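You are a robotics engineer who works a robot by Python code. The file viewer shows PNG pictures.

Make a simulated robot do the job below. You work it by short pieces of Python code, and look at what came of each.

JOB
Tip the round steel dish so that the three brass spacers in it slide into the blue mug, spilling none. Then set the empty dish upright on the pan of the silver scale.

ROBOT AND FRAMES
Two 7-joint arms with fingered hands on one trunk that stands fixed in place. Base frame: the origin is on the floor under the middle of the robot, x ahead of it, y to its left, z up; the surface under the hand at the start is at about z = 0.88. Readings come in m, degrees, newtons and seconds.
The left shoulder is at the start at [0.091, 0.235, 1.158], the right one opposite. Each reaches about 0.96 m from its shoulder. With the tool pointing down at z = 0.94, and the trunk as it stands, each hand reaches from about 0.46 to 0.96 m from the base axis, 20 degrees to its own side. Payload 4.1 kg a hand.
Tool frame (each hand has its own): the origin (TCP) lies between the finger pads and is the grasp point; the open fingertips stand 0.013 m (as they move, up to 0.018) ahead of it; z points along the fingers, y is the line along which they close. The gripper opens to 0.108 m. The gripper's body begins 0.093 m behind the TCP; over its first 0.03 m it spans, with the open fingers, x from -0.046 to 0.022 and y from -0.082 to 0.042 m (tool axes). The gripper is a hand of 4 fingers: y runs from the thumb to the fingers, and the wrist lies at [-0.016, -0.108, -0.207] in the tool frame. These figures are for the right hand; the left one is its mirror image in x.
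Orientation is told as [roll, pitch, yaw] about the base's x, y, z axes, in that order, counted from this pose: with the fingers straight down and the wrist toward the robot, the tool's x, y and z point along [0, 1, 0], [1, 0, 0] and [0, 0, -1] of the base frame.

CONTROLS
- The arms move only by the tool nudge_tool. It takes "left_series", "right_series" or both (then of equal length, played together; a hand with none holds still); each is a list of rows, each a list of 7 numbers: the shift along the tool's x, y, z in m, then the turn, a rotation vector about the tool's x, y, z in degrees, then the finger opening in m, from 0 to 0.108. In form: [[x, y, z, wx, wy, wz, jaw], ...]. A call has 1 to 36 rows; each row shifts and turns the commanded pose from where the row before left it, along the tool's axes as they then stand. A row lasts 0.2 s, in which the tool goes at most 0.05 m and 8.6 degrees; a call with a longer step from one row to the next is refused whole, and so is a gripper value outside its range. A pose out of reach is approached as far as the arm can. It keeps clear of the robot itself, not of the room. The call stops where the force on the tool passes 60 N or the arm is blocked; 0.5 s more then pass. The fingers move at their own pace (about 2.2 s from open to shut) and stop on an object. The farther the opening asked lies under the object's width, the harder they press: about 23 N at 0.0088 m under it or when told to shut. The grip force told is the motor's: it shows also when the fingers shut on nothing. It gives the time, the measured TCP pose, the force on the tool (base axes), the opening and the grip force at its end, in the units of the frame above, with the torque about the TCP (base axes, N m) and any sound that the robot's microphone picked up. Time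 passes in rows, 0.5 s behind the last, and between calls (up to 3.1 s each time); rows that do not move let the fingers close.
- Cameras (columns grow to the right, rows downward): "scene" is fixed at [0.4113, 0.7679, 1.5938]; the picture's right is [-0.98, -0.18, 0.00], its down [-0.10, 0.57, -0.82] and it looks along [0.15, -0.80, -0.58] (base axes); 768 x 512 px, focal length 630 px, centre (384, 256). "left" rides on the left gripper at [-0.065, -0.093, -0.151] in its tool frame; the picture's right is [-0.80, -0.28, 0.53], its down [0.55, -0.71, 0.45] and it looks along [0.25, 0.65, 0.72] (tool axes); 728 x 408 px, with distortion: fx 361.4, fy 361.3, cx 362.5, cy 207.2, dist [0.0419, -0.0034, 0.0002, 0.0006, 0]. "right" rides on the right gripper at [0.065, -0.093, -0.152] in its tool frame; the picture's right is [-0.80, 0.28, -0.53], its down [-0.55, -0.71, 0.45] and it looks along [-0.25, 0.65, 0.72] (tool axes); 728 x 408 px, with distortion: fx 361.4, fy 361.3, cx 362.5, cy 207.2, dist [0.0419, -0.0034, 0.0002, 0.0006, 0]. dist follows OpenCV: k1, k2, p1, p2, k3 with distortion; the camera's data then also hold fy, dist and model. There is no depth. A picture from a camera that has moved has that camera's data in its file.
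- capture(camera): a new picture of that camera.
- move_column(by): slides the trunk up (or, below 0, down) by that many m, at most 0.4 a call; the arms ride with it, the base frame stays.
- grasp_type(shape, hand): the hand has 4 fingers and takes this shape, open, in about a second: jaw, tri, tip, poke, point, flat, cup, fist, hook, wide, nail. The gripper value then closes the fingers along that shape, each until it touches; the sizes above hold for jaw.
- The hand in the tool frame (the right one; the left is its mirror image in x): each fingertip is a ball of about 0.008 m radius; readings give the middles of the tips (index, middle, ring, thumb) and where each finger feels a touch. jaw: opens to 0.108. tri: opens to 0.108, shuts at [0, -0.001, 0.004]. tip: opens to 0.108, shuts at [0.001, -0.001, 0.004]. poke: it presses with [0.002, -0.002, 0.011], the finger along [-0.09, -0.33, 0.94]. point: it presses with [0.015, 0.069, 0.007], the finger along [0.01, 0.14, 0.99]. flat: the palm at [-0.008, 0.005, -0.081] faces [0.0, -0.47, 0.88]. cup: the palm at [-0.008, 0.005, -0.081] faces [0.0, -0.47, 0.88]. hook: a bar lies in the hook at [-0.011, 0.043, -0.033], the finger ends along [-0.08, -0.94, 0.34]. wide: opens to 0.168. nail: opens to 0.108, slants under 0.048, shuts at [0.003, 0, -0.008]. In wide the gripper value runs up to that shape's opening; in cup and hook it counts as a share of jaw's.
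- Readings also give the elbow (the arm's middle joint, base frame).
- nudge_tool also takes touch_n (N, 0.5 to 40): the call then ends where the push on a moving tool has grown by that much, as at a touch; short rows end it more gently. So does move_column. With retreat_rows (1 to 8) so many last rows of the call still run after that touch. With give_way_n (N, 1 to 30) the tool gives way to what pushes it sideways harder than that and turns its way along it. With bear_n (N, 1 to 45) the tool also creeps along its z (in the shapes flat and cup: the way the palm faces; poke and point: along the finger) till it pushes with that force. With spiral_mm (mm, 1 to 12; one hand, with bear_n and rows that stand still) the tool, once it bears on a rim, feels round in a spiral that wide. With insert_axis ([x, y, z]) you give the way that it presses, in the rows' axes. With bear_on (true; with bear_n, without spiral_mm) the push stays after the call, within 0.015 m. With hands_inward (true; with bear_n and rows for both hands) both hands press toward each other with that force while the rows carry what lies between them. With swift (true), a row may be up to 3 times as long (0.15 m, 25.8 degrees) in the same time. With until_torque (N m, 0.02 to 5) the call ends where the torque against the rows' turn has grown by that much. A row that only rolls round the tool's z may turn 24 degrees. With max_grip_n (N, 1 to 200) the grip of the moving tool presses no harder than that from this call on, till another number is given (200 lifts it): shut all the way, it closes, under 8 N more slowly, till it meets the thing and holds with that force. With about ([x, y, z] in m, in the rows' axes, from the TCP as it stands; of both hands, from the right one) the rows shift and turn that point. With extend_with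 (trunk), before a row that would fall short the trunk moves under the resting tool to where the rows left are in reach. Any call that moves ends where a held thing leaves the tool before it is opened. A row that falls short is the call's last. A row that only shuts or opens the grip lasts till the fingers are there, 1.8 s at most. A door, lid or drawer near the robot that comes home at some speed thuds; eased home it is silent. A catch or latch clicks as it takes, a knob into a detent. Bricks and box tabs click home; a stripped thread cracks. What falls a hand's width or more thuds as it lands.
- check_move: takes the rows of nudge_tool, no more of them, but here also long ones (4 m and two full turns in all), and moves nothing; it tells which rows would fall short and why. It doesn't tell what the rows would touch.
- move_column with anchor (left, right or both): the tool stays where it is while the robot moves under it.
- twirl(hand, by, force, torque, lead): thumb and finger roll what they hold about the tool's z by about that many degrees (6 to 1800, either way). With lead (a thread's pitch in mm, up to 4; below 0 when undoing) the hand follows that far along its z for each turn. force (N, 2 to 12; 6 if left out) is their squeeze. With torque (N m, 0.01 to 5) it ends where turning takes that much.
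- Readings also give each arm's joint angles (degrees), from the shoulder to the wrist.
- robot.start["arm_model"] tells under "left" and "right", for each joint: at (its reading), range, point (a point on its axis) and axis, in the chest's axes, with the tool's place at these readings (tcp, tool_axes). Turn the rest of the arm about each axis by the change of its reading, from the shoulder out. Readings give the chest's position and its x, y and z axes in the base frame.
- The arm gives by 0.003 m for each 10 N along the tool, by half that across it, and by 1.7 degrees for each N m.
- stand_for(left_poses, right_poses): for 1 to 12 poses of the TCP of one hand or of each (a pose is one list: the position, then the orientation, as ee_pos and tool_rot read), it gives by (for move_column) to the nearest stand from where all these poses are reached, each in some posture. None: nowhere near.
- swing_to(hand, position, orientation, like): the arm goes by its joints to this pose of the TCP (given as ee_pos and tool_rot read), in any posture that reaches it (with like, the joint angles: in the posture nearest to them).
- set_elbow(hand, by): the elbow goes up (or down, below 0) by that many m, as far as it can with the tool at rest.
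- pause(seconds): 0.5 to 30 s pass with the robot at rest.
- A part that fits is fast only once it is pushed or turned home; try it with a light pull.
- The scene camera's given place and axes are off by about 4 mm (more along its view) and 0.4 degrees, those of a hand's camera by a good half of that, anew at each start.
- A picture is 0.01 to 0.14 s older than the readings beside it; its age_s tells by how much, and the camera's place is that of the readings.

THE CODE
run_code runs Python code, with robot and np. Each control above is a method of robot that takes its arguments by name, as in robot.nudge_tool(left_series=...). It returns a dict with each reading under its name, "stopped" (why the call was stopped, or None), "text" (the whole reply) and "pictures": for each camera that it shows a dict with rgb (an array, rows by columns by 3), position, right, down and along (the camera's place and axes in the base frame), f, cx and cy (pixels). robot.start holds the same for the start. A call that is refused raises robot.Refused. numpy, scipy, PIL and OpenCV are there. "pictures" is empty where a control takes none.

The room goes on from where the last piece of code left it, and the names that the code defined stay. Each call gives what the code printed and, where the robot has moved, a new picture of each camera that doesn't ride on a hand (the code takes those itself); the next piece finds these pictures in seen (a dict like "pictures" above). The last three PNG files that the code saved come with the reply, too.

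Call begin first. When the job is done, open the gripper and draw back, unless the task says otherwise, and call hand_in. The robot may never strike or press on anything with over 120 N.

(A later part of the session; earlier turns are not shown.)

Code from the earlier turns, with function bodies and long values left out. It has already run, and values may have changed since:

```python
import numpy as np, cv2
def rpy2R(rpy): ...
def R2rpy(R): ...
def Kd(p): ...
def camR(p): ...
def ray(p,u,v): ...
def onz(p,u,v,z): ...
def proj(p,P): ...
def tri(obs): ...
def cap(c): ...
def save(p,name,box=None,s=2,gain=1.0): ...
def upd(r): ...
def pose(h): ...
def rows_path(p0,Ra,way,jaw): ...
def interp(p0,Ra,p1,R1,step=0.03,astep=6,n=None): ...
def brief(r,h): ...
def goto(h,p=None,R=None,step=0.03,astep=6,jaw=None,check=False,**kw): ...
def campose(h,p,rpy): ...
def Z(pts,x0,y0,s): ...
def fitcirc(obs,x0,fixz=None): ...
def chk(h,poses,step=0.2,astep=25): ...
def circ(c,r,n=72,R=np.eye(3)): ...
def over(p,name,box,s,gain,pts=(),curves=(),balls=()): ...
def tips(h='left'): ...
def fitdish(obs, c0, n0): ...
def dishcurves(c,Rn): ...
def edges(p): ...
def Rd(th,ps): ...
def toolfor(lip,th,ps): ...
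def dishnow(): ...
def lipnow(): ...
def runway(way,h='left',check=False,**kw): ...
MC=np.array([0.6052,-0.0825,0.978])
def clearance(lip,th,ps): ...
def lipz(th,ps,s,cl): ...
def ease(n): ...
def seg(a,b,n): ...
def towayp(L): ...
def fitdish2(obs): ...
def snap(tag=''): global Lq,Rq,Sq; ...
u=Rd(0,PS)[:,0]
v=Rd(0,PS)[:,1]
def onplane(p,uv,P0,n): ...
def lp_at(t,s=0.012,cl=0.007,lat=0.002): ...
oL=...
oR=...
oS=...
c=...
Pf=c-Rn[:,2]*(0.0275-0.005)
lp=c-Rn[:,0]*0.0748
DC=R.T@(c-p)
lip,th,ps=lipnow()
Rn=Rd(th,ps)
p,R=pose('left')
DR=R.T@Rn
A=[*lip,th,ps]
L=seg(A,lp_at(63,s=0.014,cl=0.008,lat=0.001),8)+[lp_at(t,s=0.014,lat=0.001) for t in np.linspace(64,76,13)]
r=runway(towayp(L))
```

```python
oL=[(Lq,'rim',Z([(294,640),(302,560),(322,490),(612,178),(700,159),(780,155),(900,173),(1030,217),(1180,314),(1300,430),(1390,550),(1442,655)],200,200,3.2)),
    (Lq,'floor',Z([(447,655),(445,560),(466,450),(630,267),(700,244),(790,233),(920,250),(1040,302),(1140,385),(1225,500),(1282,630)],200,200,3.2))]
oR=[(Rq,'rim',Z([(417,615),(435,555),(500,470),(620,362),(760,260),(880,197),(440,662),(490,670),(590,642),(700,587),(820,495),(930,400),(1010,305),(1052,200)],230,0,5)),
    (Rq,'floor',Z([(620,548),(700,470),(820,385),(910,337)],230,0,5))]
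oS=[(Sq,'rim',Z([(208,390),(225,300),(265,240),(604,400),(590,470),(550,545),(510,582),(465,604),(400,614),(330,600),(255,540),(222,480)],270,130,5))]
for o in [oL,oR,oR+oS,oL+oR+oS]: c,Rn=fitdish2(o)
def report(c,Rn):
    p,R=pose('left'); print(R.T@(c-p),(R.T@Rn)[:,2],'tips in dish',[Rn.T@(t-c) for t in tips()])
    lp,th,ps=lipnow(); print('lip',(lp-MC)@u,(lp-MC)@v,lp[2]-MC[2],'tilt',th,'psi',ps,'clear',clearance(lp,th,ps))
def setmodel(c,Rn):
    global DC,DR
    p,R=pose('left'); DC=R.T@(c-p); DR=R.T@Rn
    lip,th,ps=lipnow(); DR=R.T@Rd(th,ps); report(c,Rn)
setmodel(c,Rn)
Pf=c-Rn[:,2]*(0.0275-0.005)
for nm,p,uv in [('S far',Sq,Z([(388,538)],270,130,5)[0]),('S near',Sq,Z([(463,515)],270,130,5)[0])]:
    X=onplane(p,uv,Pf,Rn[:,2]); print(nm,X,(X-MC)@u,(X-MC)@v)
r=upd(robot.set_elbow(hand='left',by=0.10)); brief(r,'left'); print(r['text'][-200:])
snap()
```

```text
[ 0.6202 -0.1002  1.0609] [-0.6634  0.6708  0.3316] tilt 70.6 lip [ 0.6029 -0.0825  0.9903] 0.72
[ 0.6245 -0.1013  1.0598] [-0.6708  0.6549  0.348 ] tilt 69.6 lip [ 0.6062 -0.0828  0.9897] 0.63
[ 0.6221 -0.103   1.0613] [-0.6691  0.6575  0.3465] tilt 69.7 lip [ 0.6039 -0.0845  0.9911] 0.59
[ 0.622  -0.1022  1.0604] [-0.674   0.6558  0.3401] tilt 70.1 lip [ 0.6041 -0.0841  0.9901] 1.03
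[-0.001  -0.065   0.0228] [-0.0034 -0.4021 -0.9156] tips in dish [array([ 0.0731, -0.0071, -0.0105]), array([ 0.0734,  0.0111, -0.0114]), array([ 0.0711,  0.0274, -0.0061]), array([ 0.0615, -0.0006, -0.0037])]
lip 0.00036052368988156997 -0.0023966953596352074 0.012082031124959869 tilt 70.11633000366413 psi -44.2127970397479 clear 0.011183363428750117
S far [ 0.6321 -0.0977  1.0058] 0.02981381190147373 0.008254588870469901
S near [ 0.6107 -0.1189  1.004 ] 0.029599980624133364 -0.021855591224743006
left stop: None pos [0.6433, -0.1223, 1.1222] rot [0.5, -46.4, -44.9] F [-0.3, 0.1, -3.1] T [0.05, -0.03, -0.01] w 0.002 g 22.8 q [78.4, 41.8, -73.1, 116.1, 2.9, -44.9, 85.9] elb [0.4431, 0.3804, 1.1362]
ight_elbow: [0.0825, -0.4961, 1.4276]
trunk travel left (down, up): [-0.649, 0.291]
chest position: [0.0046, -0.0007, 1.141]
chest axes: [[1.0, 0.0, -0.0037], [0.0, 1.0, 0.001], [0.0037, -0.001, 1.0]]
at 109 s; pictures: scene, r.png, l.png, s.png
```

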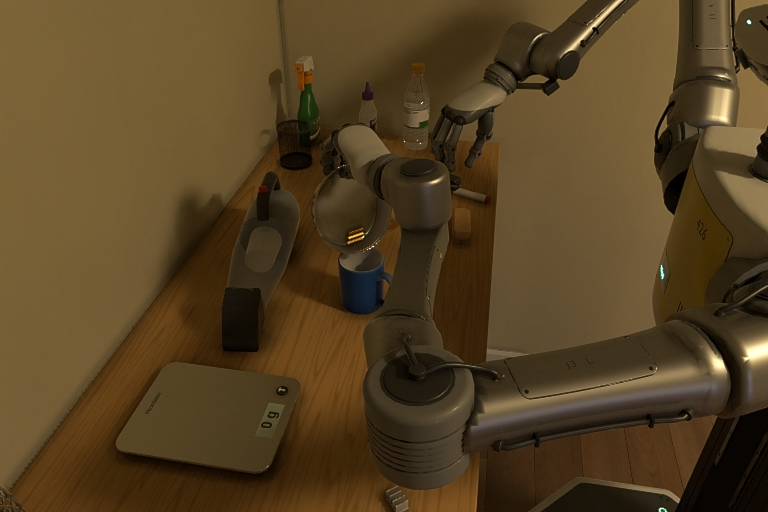

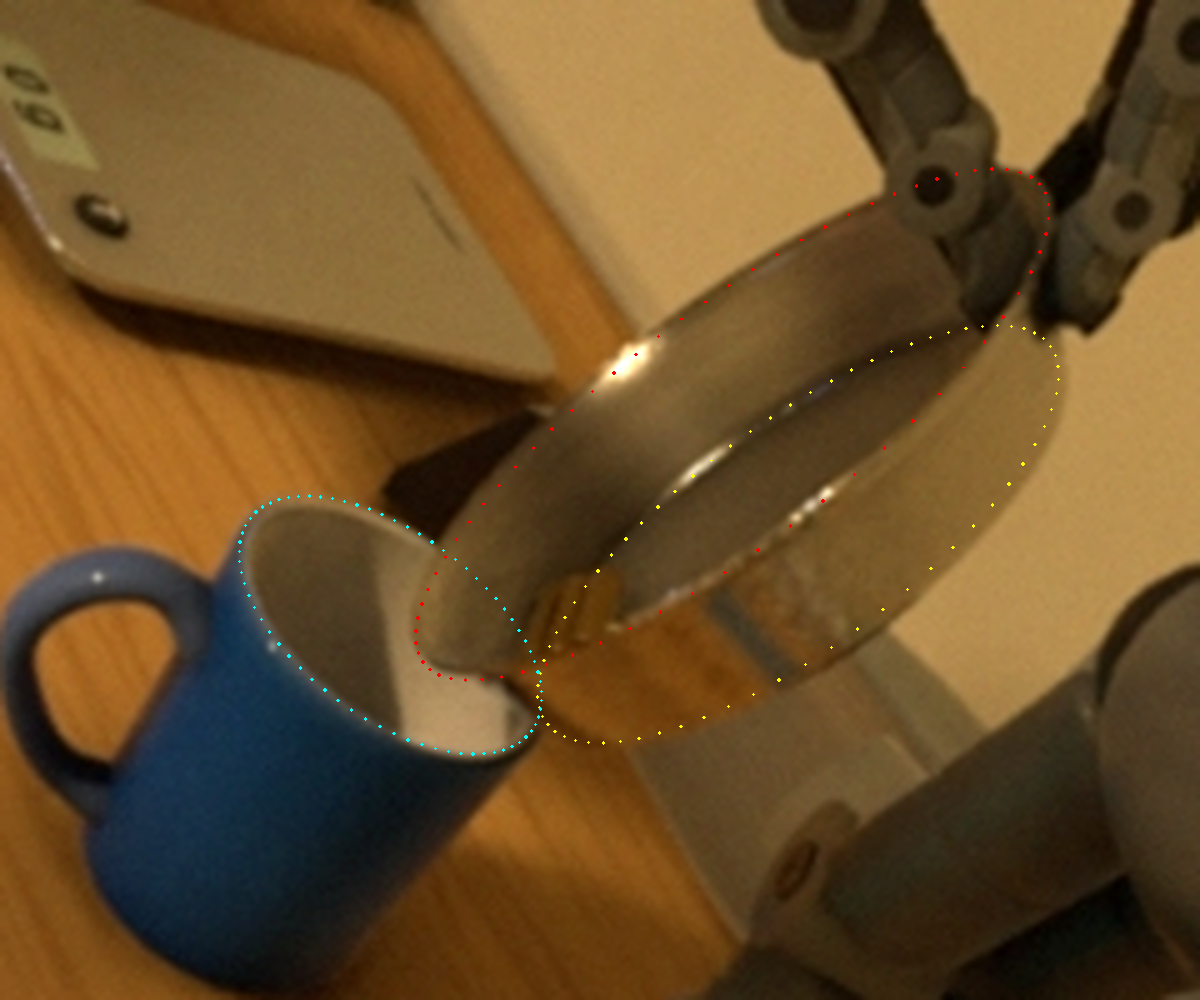

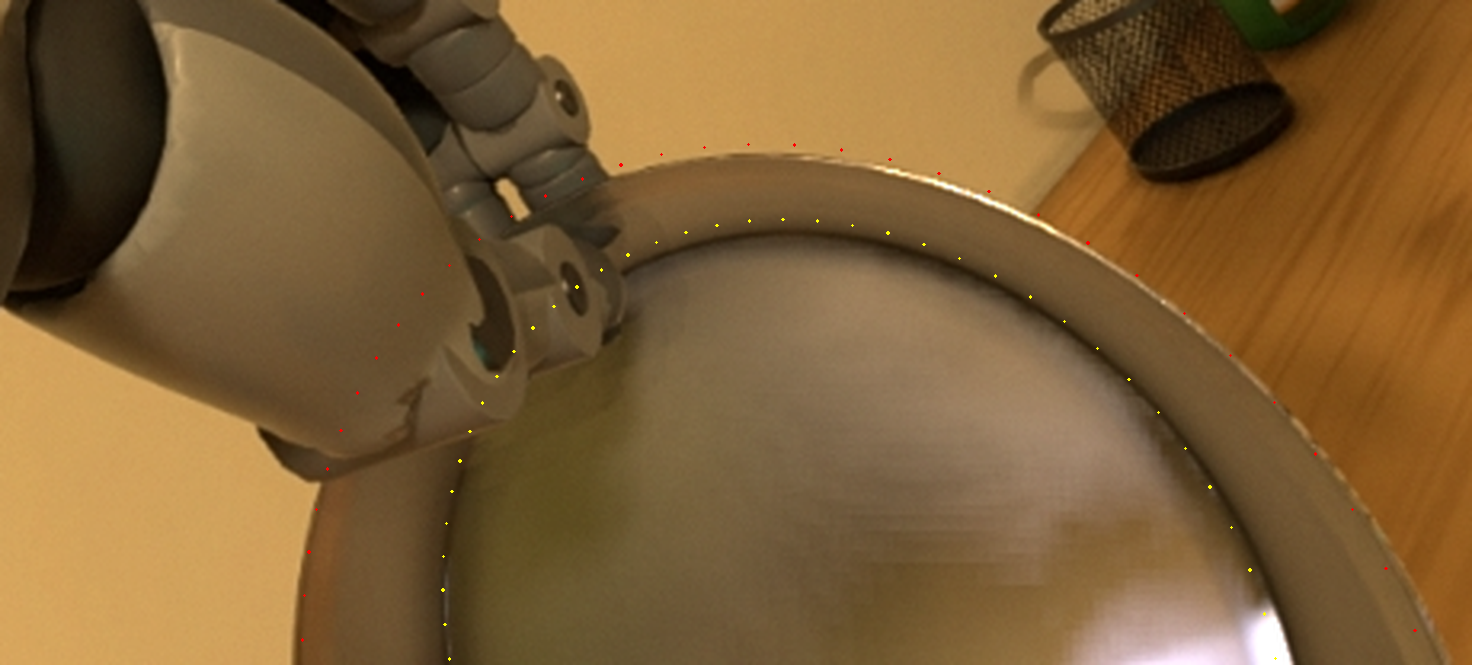

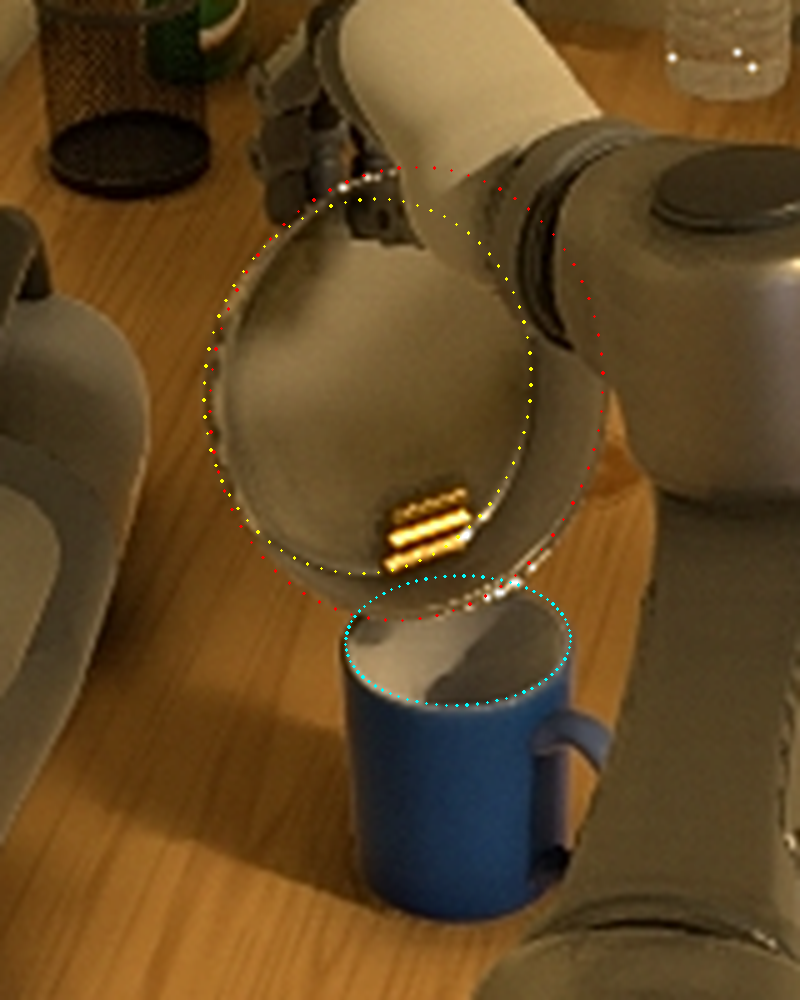

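```python
lip,th,ps=lipnow(); A=[*lip,th,ps]
L=seg(A,lp_at(70,s=0.016,cl=0.0065,lat=0.004),8)+[lp_at(t,s=0.016,cl=0.006,lat=0.004) for t in np.linspace(71,85,18)]
r=runway(towayp(L)); print(lipnow(),r.get('left_touch')); print(r['text'][-200:])
snap()
```

```text
left stop: None pos [0.6334, -0.103, 1.1215] rot [1.7, -61.0, -47.0] F [0.7, 0.7, -3.6] T [0.03, 0.0, -0.01] w 0.0022 g 23.2 q [62.6, 39.2, -63.9, 115.5, -21.4, -38.4, 89.3] elb [0.4184, 0.3951, 1.038]
(array([ 0.6204, -0.0899,  0.9791]), np.float64(84.72567335986143), np.float64(-45.24271338276249)) [[-0.0075, 0.0019, 0.003], [0.0085, 0.0016, 0.004], [0.0256, -0.0041, -0.0005], [-0.0012, -0.0009, 0.0024]]
t the tool's z of: [320.0, -110.0]
trunk travel left (down, up): [-0.649, 0.291]
chest position: [0.0039, -0.0025, 1.1409]
chest axes: [[1.0, 0.0, -0.0035], [0.0, 1.0, 0.0009], [0.0035, -0.0009, 1.0]]
at 115 s; pictures: scene, r.png, l.png, s.png
```

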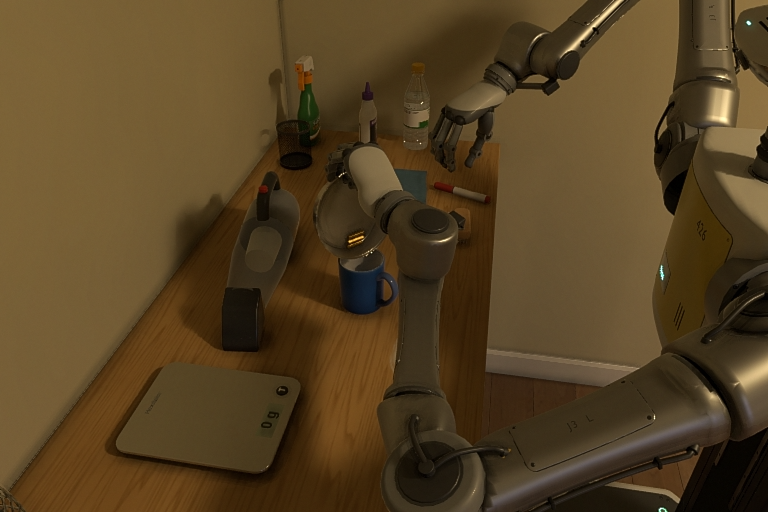

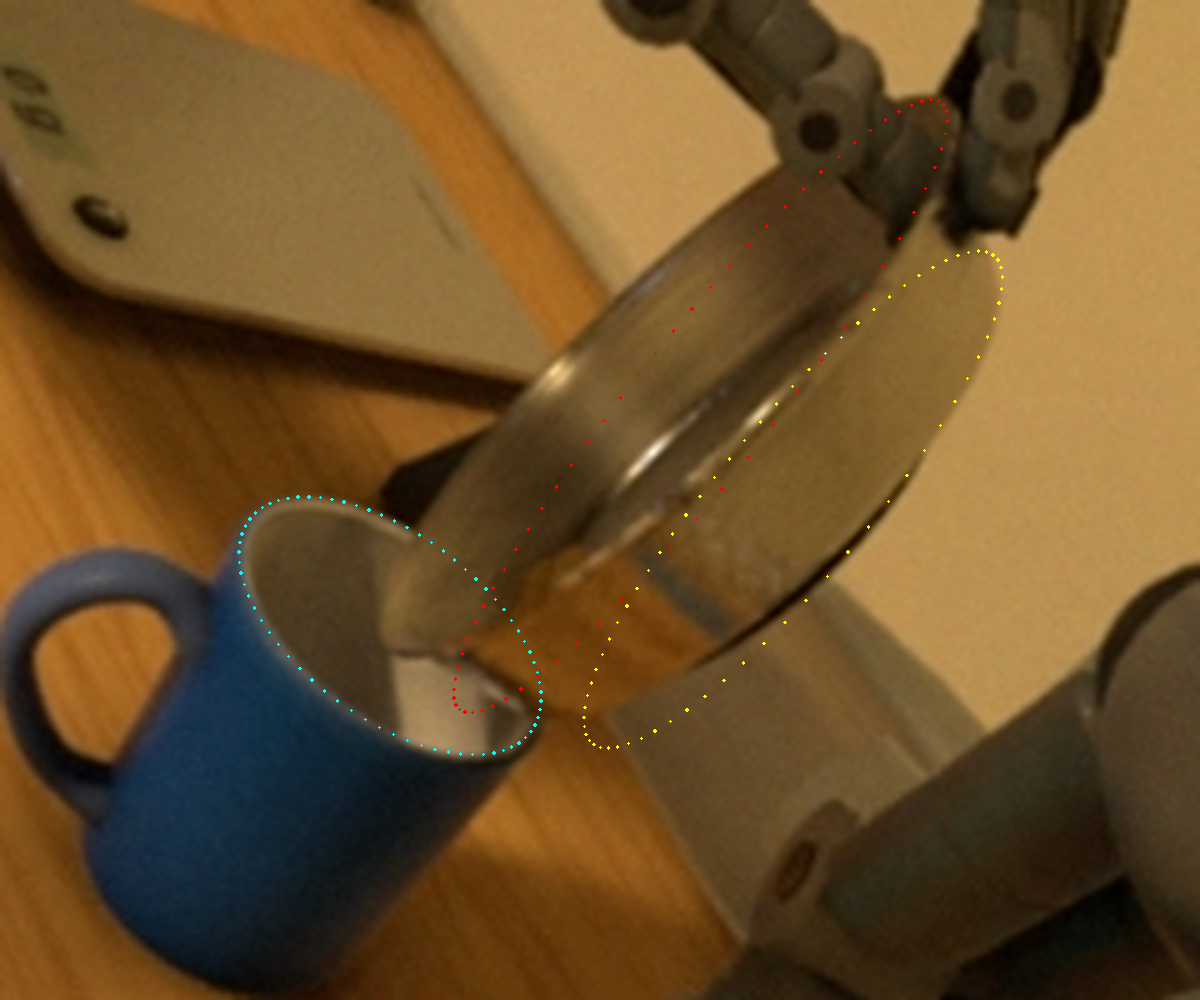

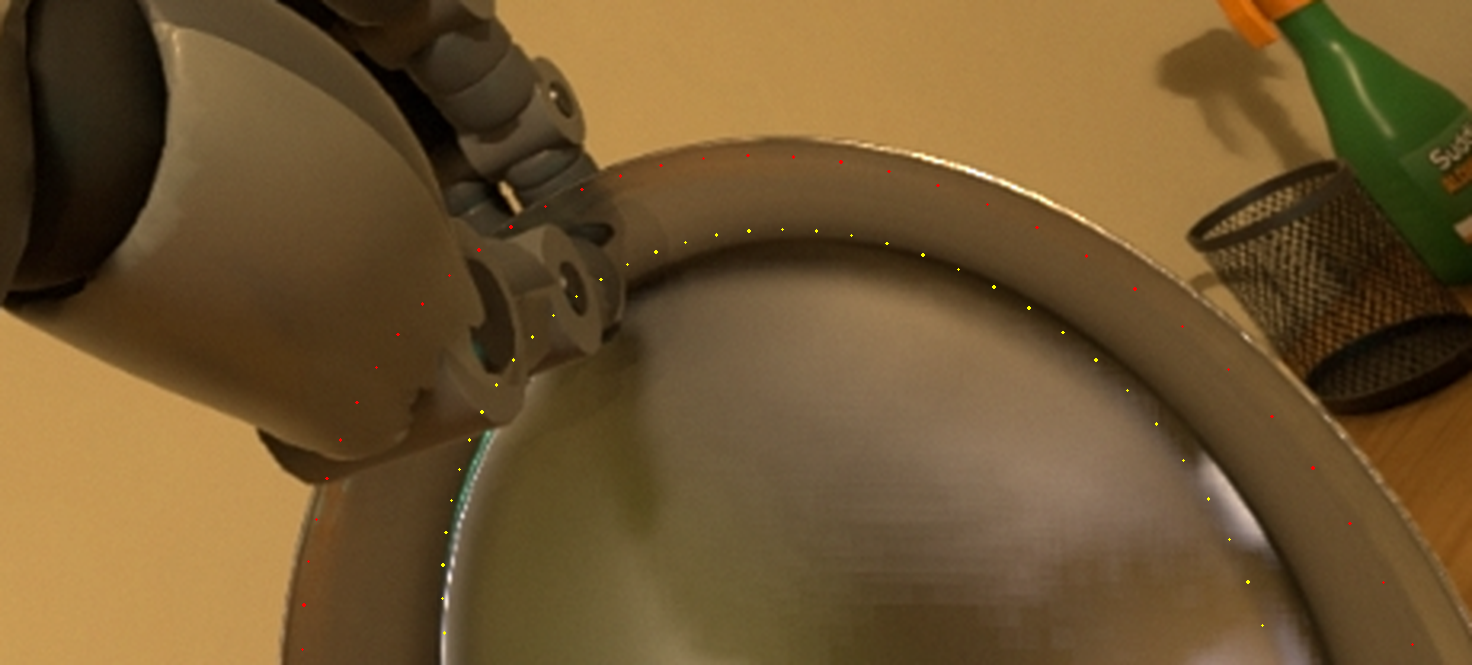

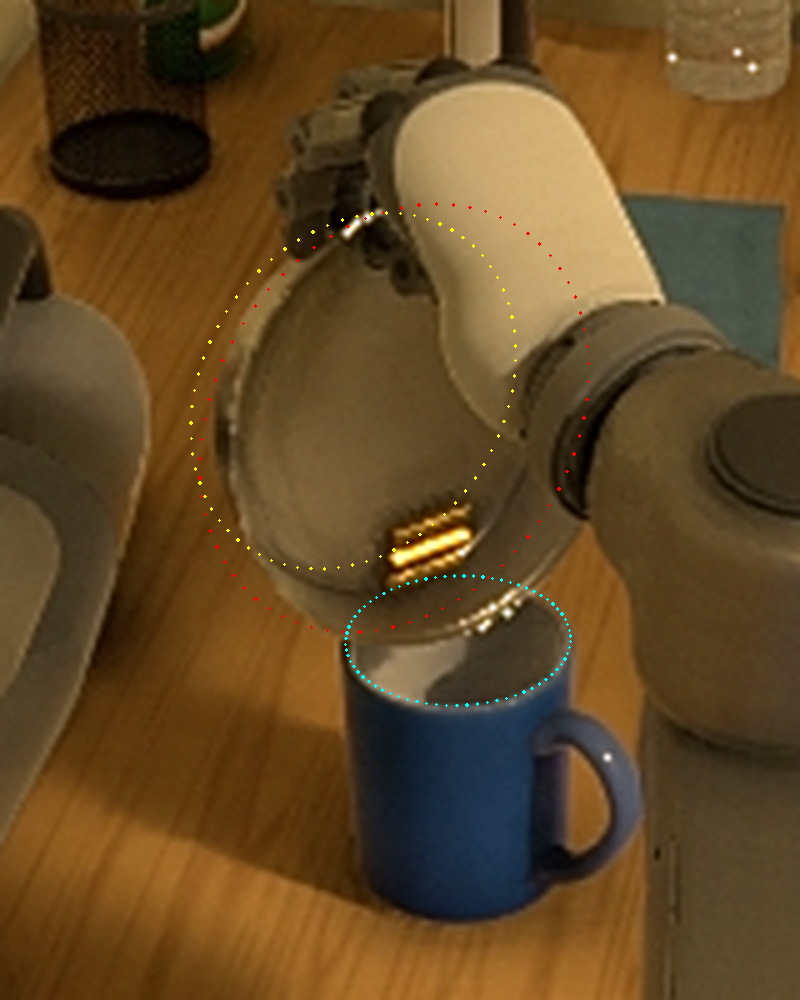

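```python
oL=[(Lq,'rim',Z([(281,640),(290,560),(315,490),(600,172),(690,144),(780,137),(900,150),(1030,190),(1180,282),(1310,390),(1400,505),(1468,620)],200,200,3.2)),
    (Lq,'floor',Z([(444,655),(452,550),(485,440),(640,288),(710,256),(800,245),(920,258),(1040,304),(1150,395),(1250,510),(1315,630)],200,200,3.2))]
oR=[(Rq,'rim',Z([(383,610),(405,550),(490,435),(600,315),(700,225),(770,170),(400,650),(460,645),(570,580),(690,480),(760,415),(870,290),(935,195),(958,120)],230,0,5)),
    (Rq,'floor',Z([(580,535),(650,455),(720,390),(830,310)],230,0,5))]
oS=[(Sq,'rim',Z([(232,440),(242,370),(285,290),(350,228),(575,535),(510,608),(480,627),(400,643),(330,630),(275,585),(245,520)],270,130,5))]
for o in [oL,oR,oR+oS,oL+oR+oS]: c,Rn=fitdish2(o)
setmodel(c,Rn)
Pf=c-Rn[:,2]*(0.0275-0.005)
for nm,p,uv in [('S far',Sq,Z([(392,560)],270,130,5)[0]),('S near',Sq,Z([(470,535)],270,130,5)[0])]:
    X=onplane(p,uv,Pf,Rn[:,2]); print(nm,X,(X-MC)@u,(X-MC)@v)
over(Rq,'r.png',(380,0,480,80),11,2.4,curves=dishcurves(c,Rn),balls=tips())
save(Rq,'r2.png',(380,0,480,80),11,2.6)
save(Lq,'l.png',(320,220,440,330),8,2.0)
```

```text
[ 0.6124 -0.0866  1.0568] [-0.6841  0.6744  0.2778] tilt 73.9 lip [ 0.598  -0.0716  0.9849] 0.82
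[ 0.6172 -0.0888  1.0565] [-0.6951  0.6756  0.2457] tilt 75.8 lip [ 0.6045 -0.0756  0.984 ] 0.56
[ 0.6134 -0.0914  1.0579] [-0.6946  0.6774  0.2422] tilt 76.0 lip [ 0.6009 -0.0784  0.9853] 0.61
[ 0.6149 -0.0896  1.056 ] [-0.7014  0.6695  0.2444] tilt 75.9 lip [ 0.6021 -0.0765  0.9835] 1.18
[-0.0048 -0.0682  0.012 ] [-0.0277 -0.2556 -0.9664] tips in dish [array([ 0.0746, -0.0033, -0.0109]), array([ 0.0748,  0.0126, -0.0122]), array([ 0.0722,  0.03  , -0.0062]), array([ 0.0625,  0.0021, -0.0065])]
lip -0.0064156340792189915 0.0014042821634169852 0.005452280048069746 tilt 75.85424297223842 psi -43.66610075647715 clear 0.010396592810874144
S far [ 0.6288 -0.0892  1.0028] 0.021435819074905865 0.012009978295799487
S near [ 0.6068 -0.1116  1.001 ] 0.021697721022735802 -0.019492148184473486
at 115 s; pictures: r.png, r2.png, l.png
```

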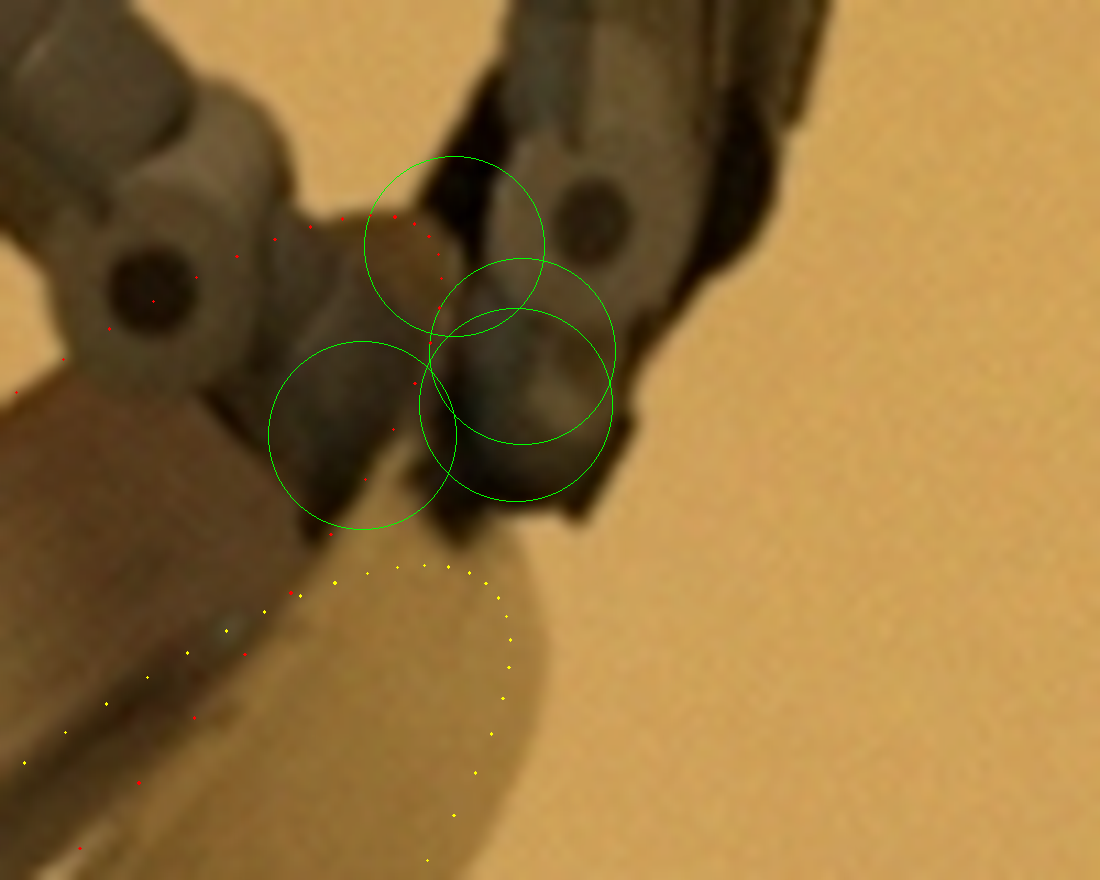

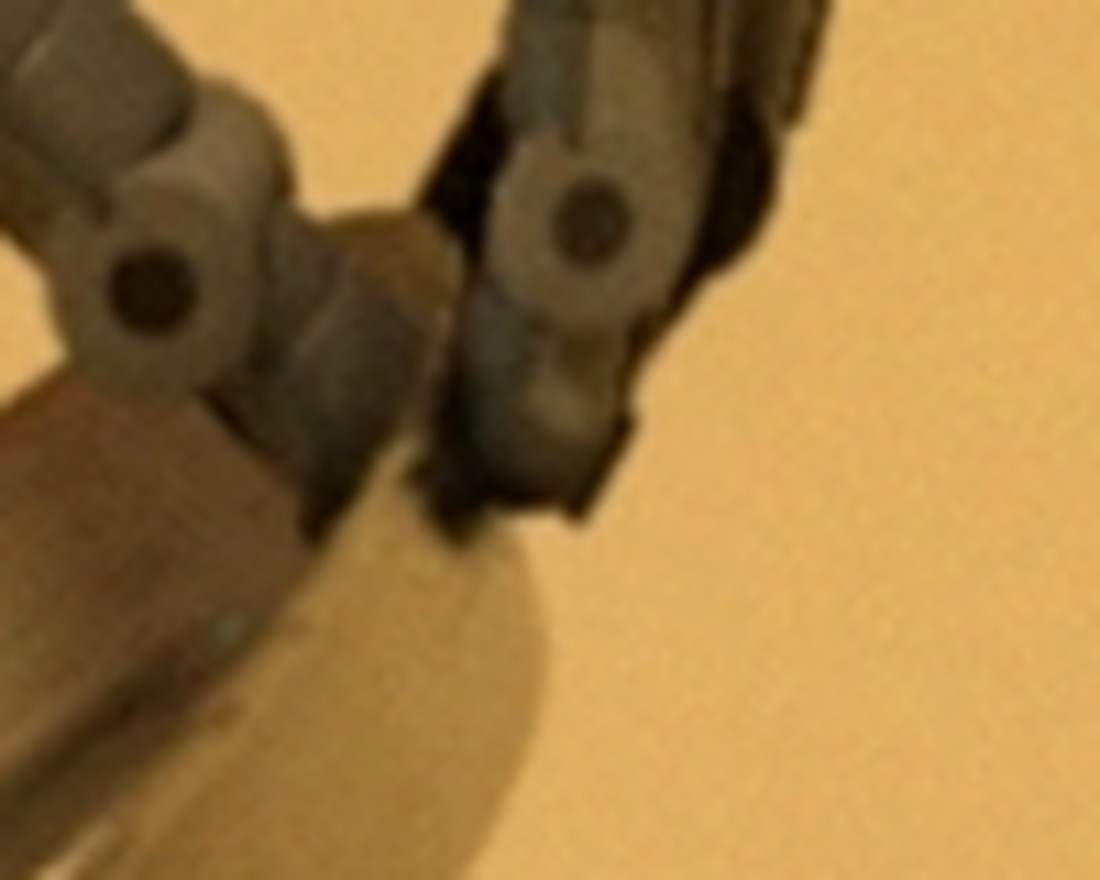

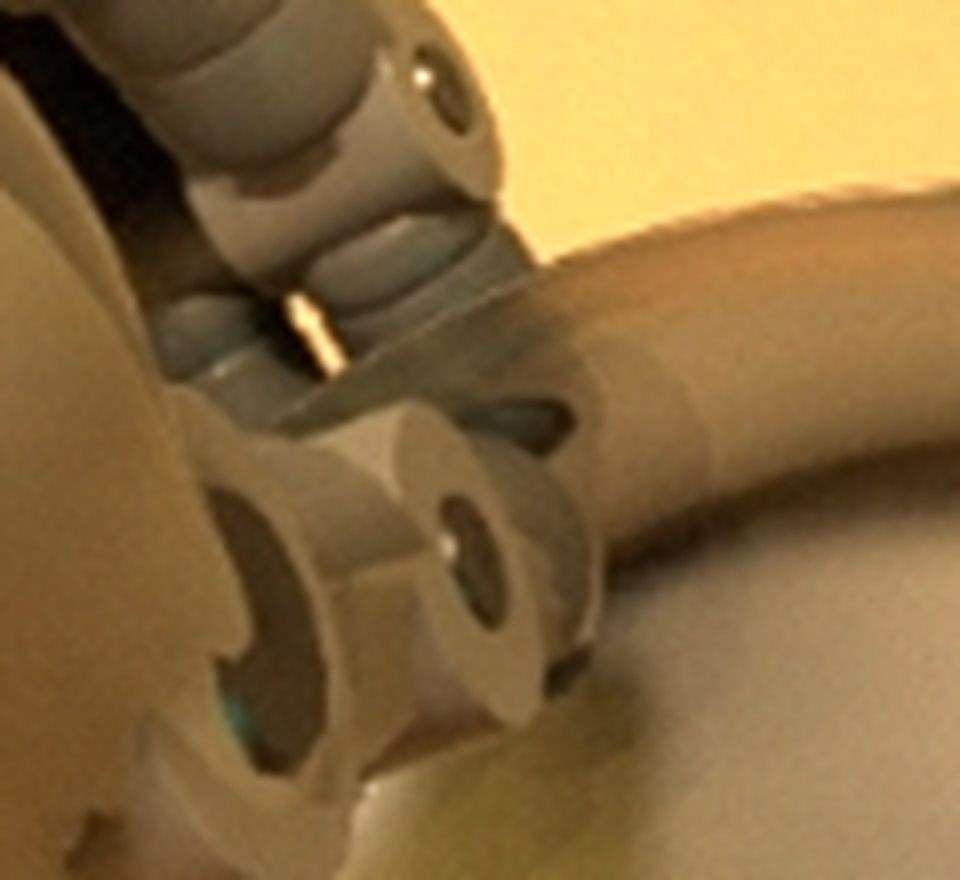

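```python
lip,th,ps=lipnow(); A=[*lip,th,ps]
L=seg(A,lp_at(75.5,s=0.011,cl=0.009,lat=0.005),10)
r=runway(towayp(L)); print(lipnow())
r=upd(robot.move_column(by=0.10,anchor='both')); brief(r,'left'); brief(r,'right'); print(r['text'][-250:]); print(lipnow())
snap()
```

```text
left stop: None pos [0.6468, -0.1142, 1.123] rot [1.7, -60.8, -48.0] F [0.6, -0.1, -3.1] T [-0.04, 0.03, 0.02] w 0.0018 g 22.7 q [64.0, 37.9, -63.8, 111.7, -20.9, -35.3, 90.0] elb [0.4238, 0.381, 1.0413]
(array([ 0.6152, -0.0873,  0.9851]), np.float64(75.6545817546194), np.float64(-44.66314651817517))
left stop: None pos [0.6476, -0.1148, 1.1239] rot [1.6, -60.8, -48.0] F [0.4, 0.6, -2.6] T [0.02, 0.02, -0.02] w 0.0012 g 22.8 q [50.2, 32.0, -61.0, 105.0, -36.4, -27.3, 91.5] elb [0.3879, 0.3695, 1.0495]
right stop: None pos [0.4613, -0.284, 1.0686] rot [-0.2, -9.6, 39.9] F [-0.4, -0.6, 0.0] T [0.0, -0.02, -0.01] w 0.0314 g 0.0 q [-20.3, 146.7, 3.6, 144.0, 141.7, 13.2, -22.3] elb [0.1739, -0.4551, 1.5405]
: [-20.3, 146.7, 3.6, 144.0, 141.7, 13.2, -22.3]
right_elbow: [0.1739, -0.4551, 1.5405]
trunk travel left (down, up): [-0.749, 0.191]
chest position: [0.006, -0.0013, 1.2407]
chest axes: [[1.0, 0.0, -0.0038], [0.0, 1.0, 0.001], [0.0038, -0.001, 1.0]]
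(array([ 0.616 , -0.0879,  0.986 ]), np.float64(75.65178450704383), np.float64(-44.76289605218584))
at 120 s; pictures: scene, r.png, l.png, s.png
```

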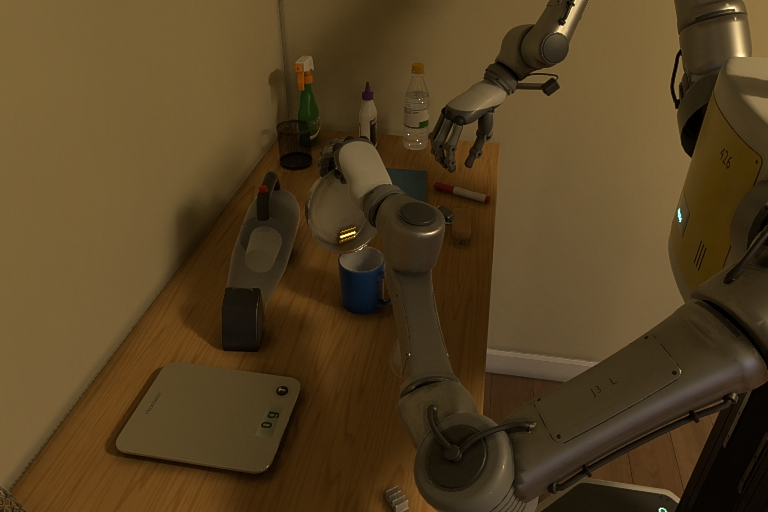

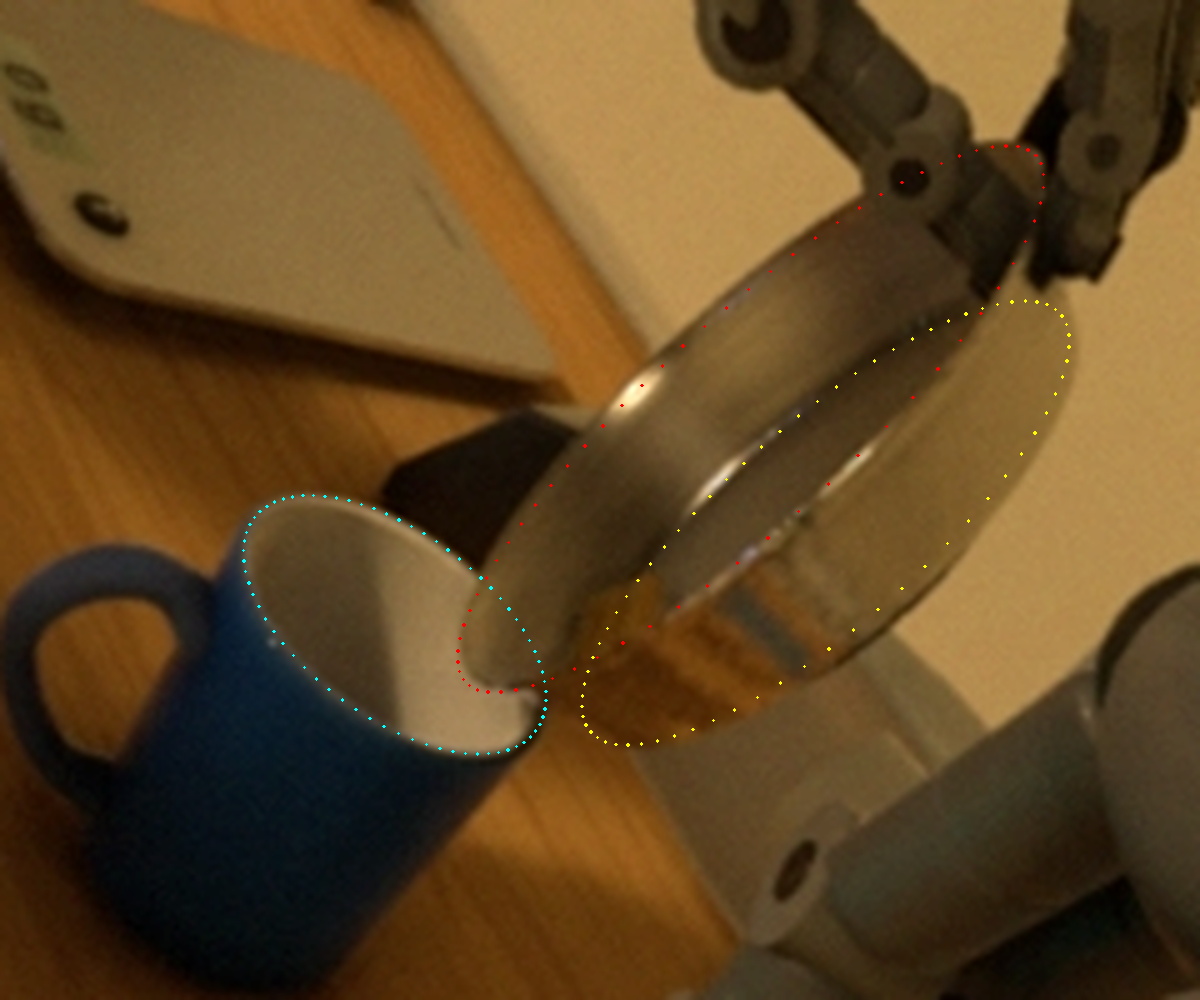

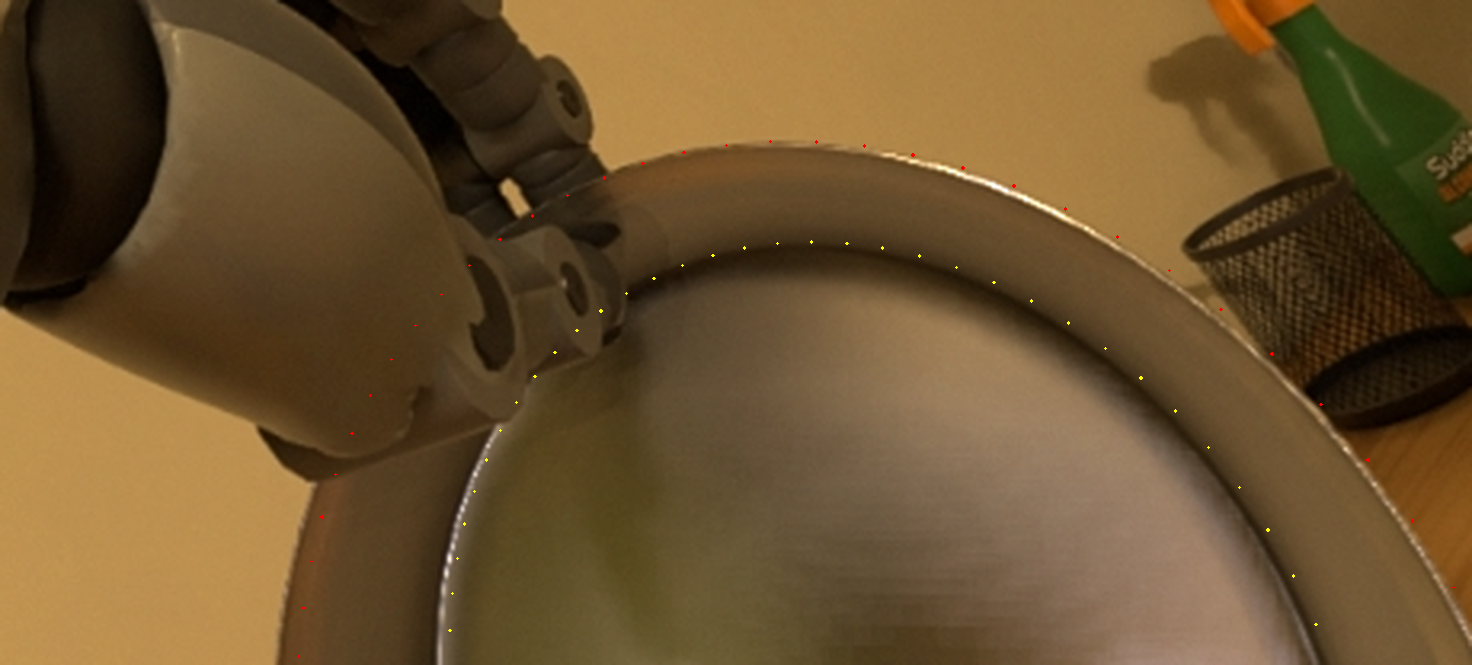

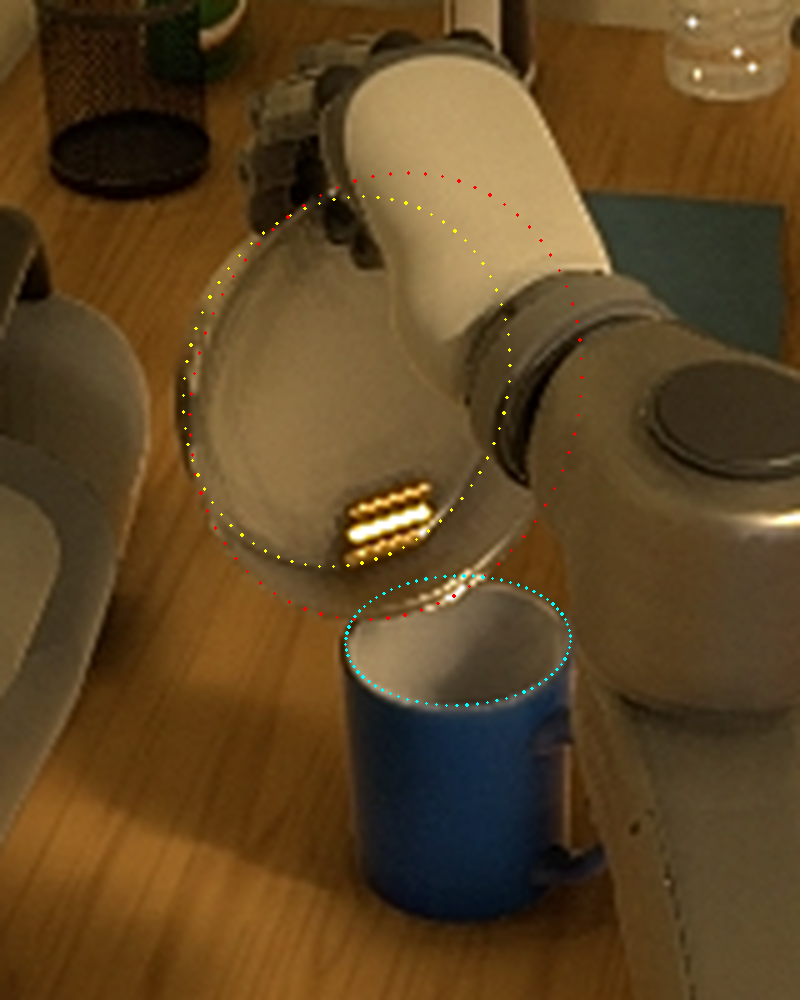

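```python
r=upd(robot.set_elbow(hand='left',by=0.09)); brief(r,'left')
lip,th,ps=lipnow(); A=[*lip,th,ps]; print(A)
L=seg(A,lp_at(76,s=0.013,cl=0.0065,lat=0.004),3)+[lp_at(t,s=s_,cl=0.006,lat=0.004) for t,s_ in zip(np.linspace(77,87,14),np.linspace(0.013,0.019,14))]
r=runway(towayp(L)); print(lipnow(),r.get('left_touch')); print(r['text'][-200:])
snap()
```

```text
left stop: None pos [0.6477, -0.1147, 1.1243] rot [1.6, -60.9, -47.9] F [-0.6, 0.0, -3.5] T [-0.01, 0.0, -0.04] w 0.002 g 23.1 q [62.4, 38.9, -75.7, 103.5, -47.7, -34.0, 116.5] elb [0.4183, 0.3942, 1.1348]
[np.float64(0.6162019849706879), np.float64(-0.0879858732207596), np.float64(0.9863281398589632), np.float64(75.751625018588), np.float64(-44.664334907159386)]
['heard: thud']
left stop: None pos [0.6339, -0.0996, 1.1238] rot [3.5, -72.0, -50.2] F [0.8, 0.0, -2.7] T [0.05, -0.01, 0.01] w 0.0025 g 22.7 q [53.1, 37.4, -67.5, 100.6, -73.7, -32.0, 132.1] elb [0.3891, 0.4007, 1.0787]
(array([ 0.6219, -0.0921,  0.9805]), np.float64(86.8761277608932), np.float64(-45.21997686090701)) [[-0.0082, 0.001, 0.0024], [0.0095, 0.0009, 0.0027], [0.0247, -0.0037, -0.0025], [-0.0013, -0.0021, 0.0033]]
 z of: [180.0, -120.0]
trunk travel left (down, up): [-0.749, 0.191]
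chest position: [0.0048, -0.0008, 1.2397]
chest axes: [[1.0, 0.0, -0.0037], [0.0, 1.0, 0.0008], [0.0037, -0.0008, 1.0]]
heard: thud
at 125 s; pictures: scene, r.png, l.png, s.png
```

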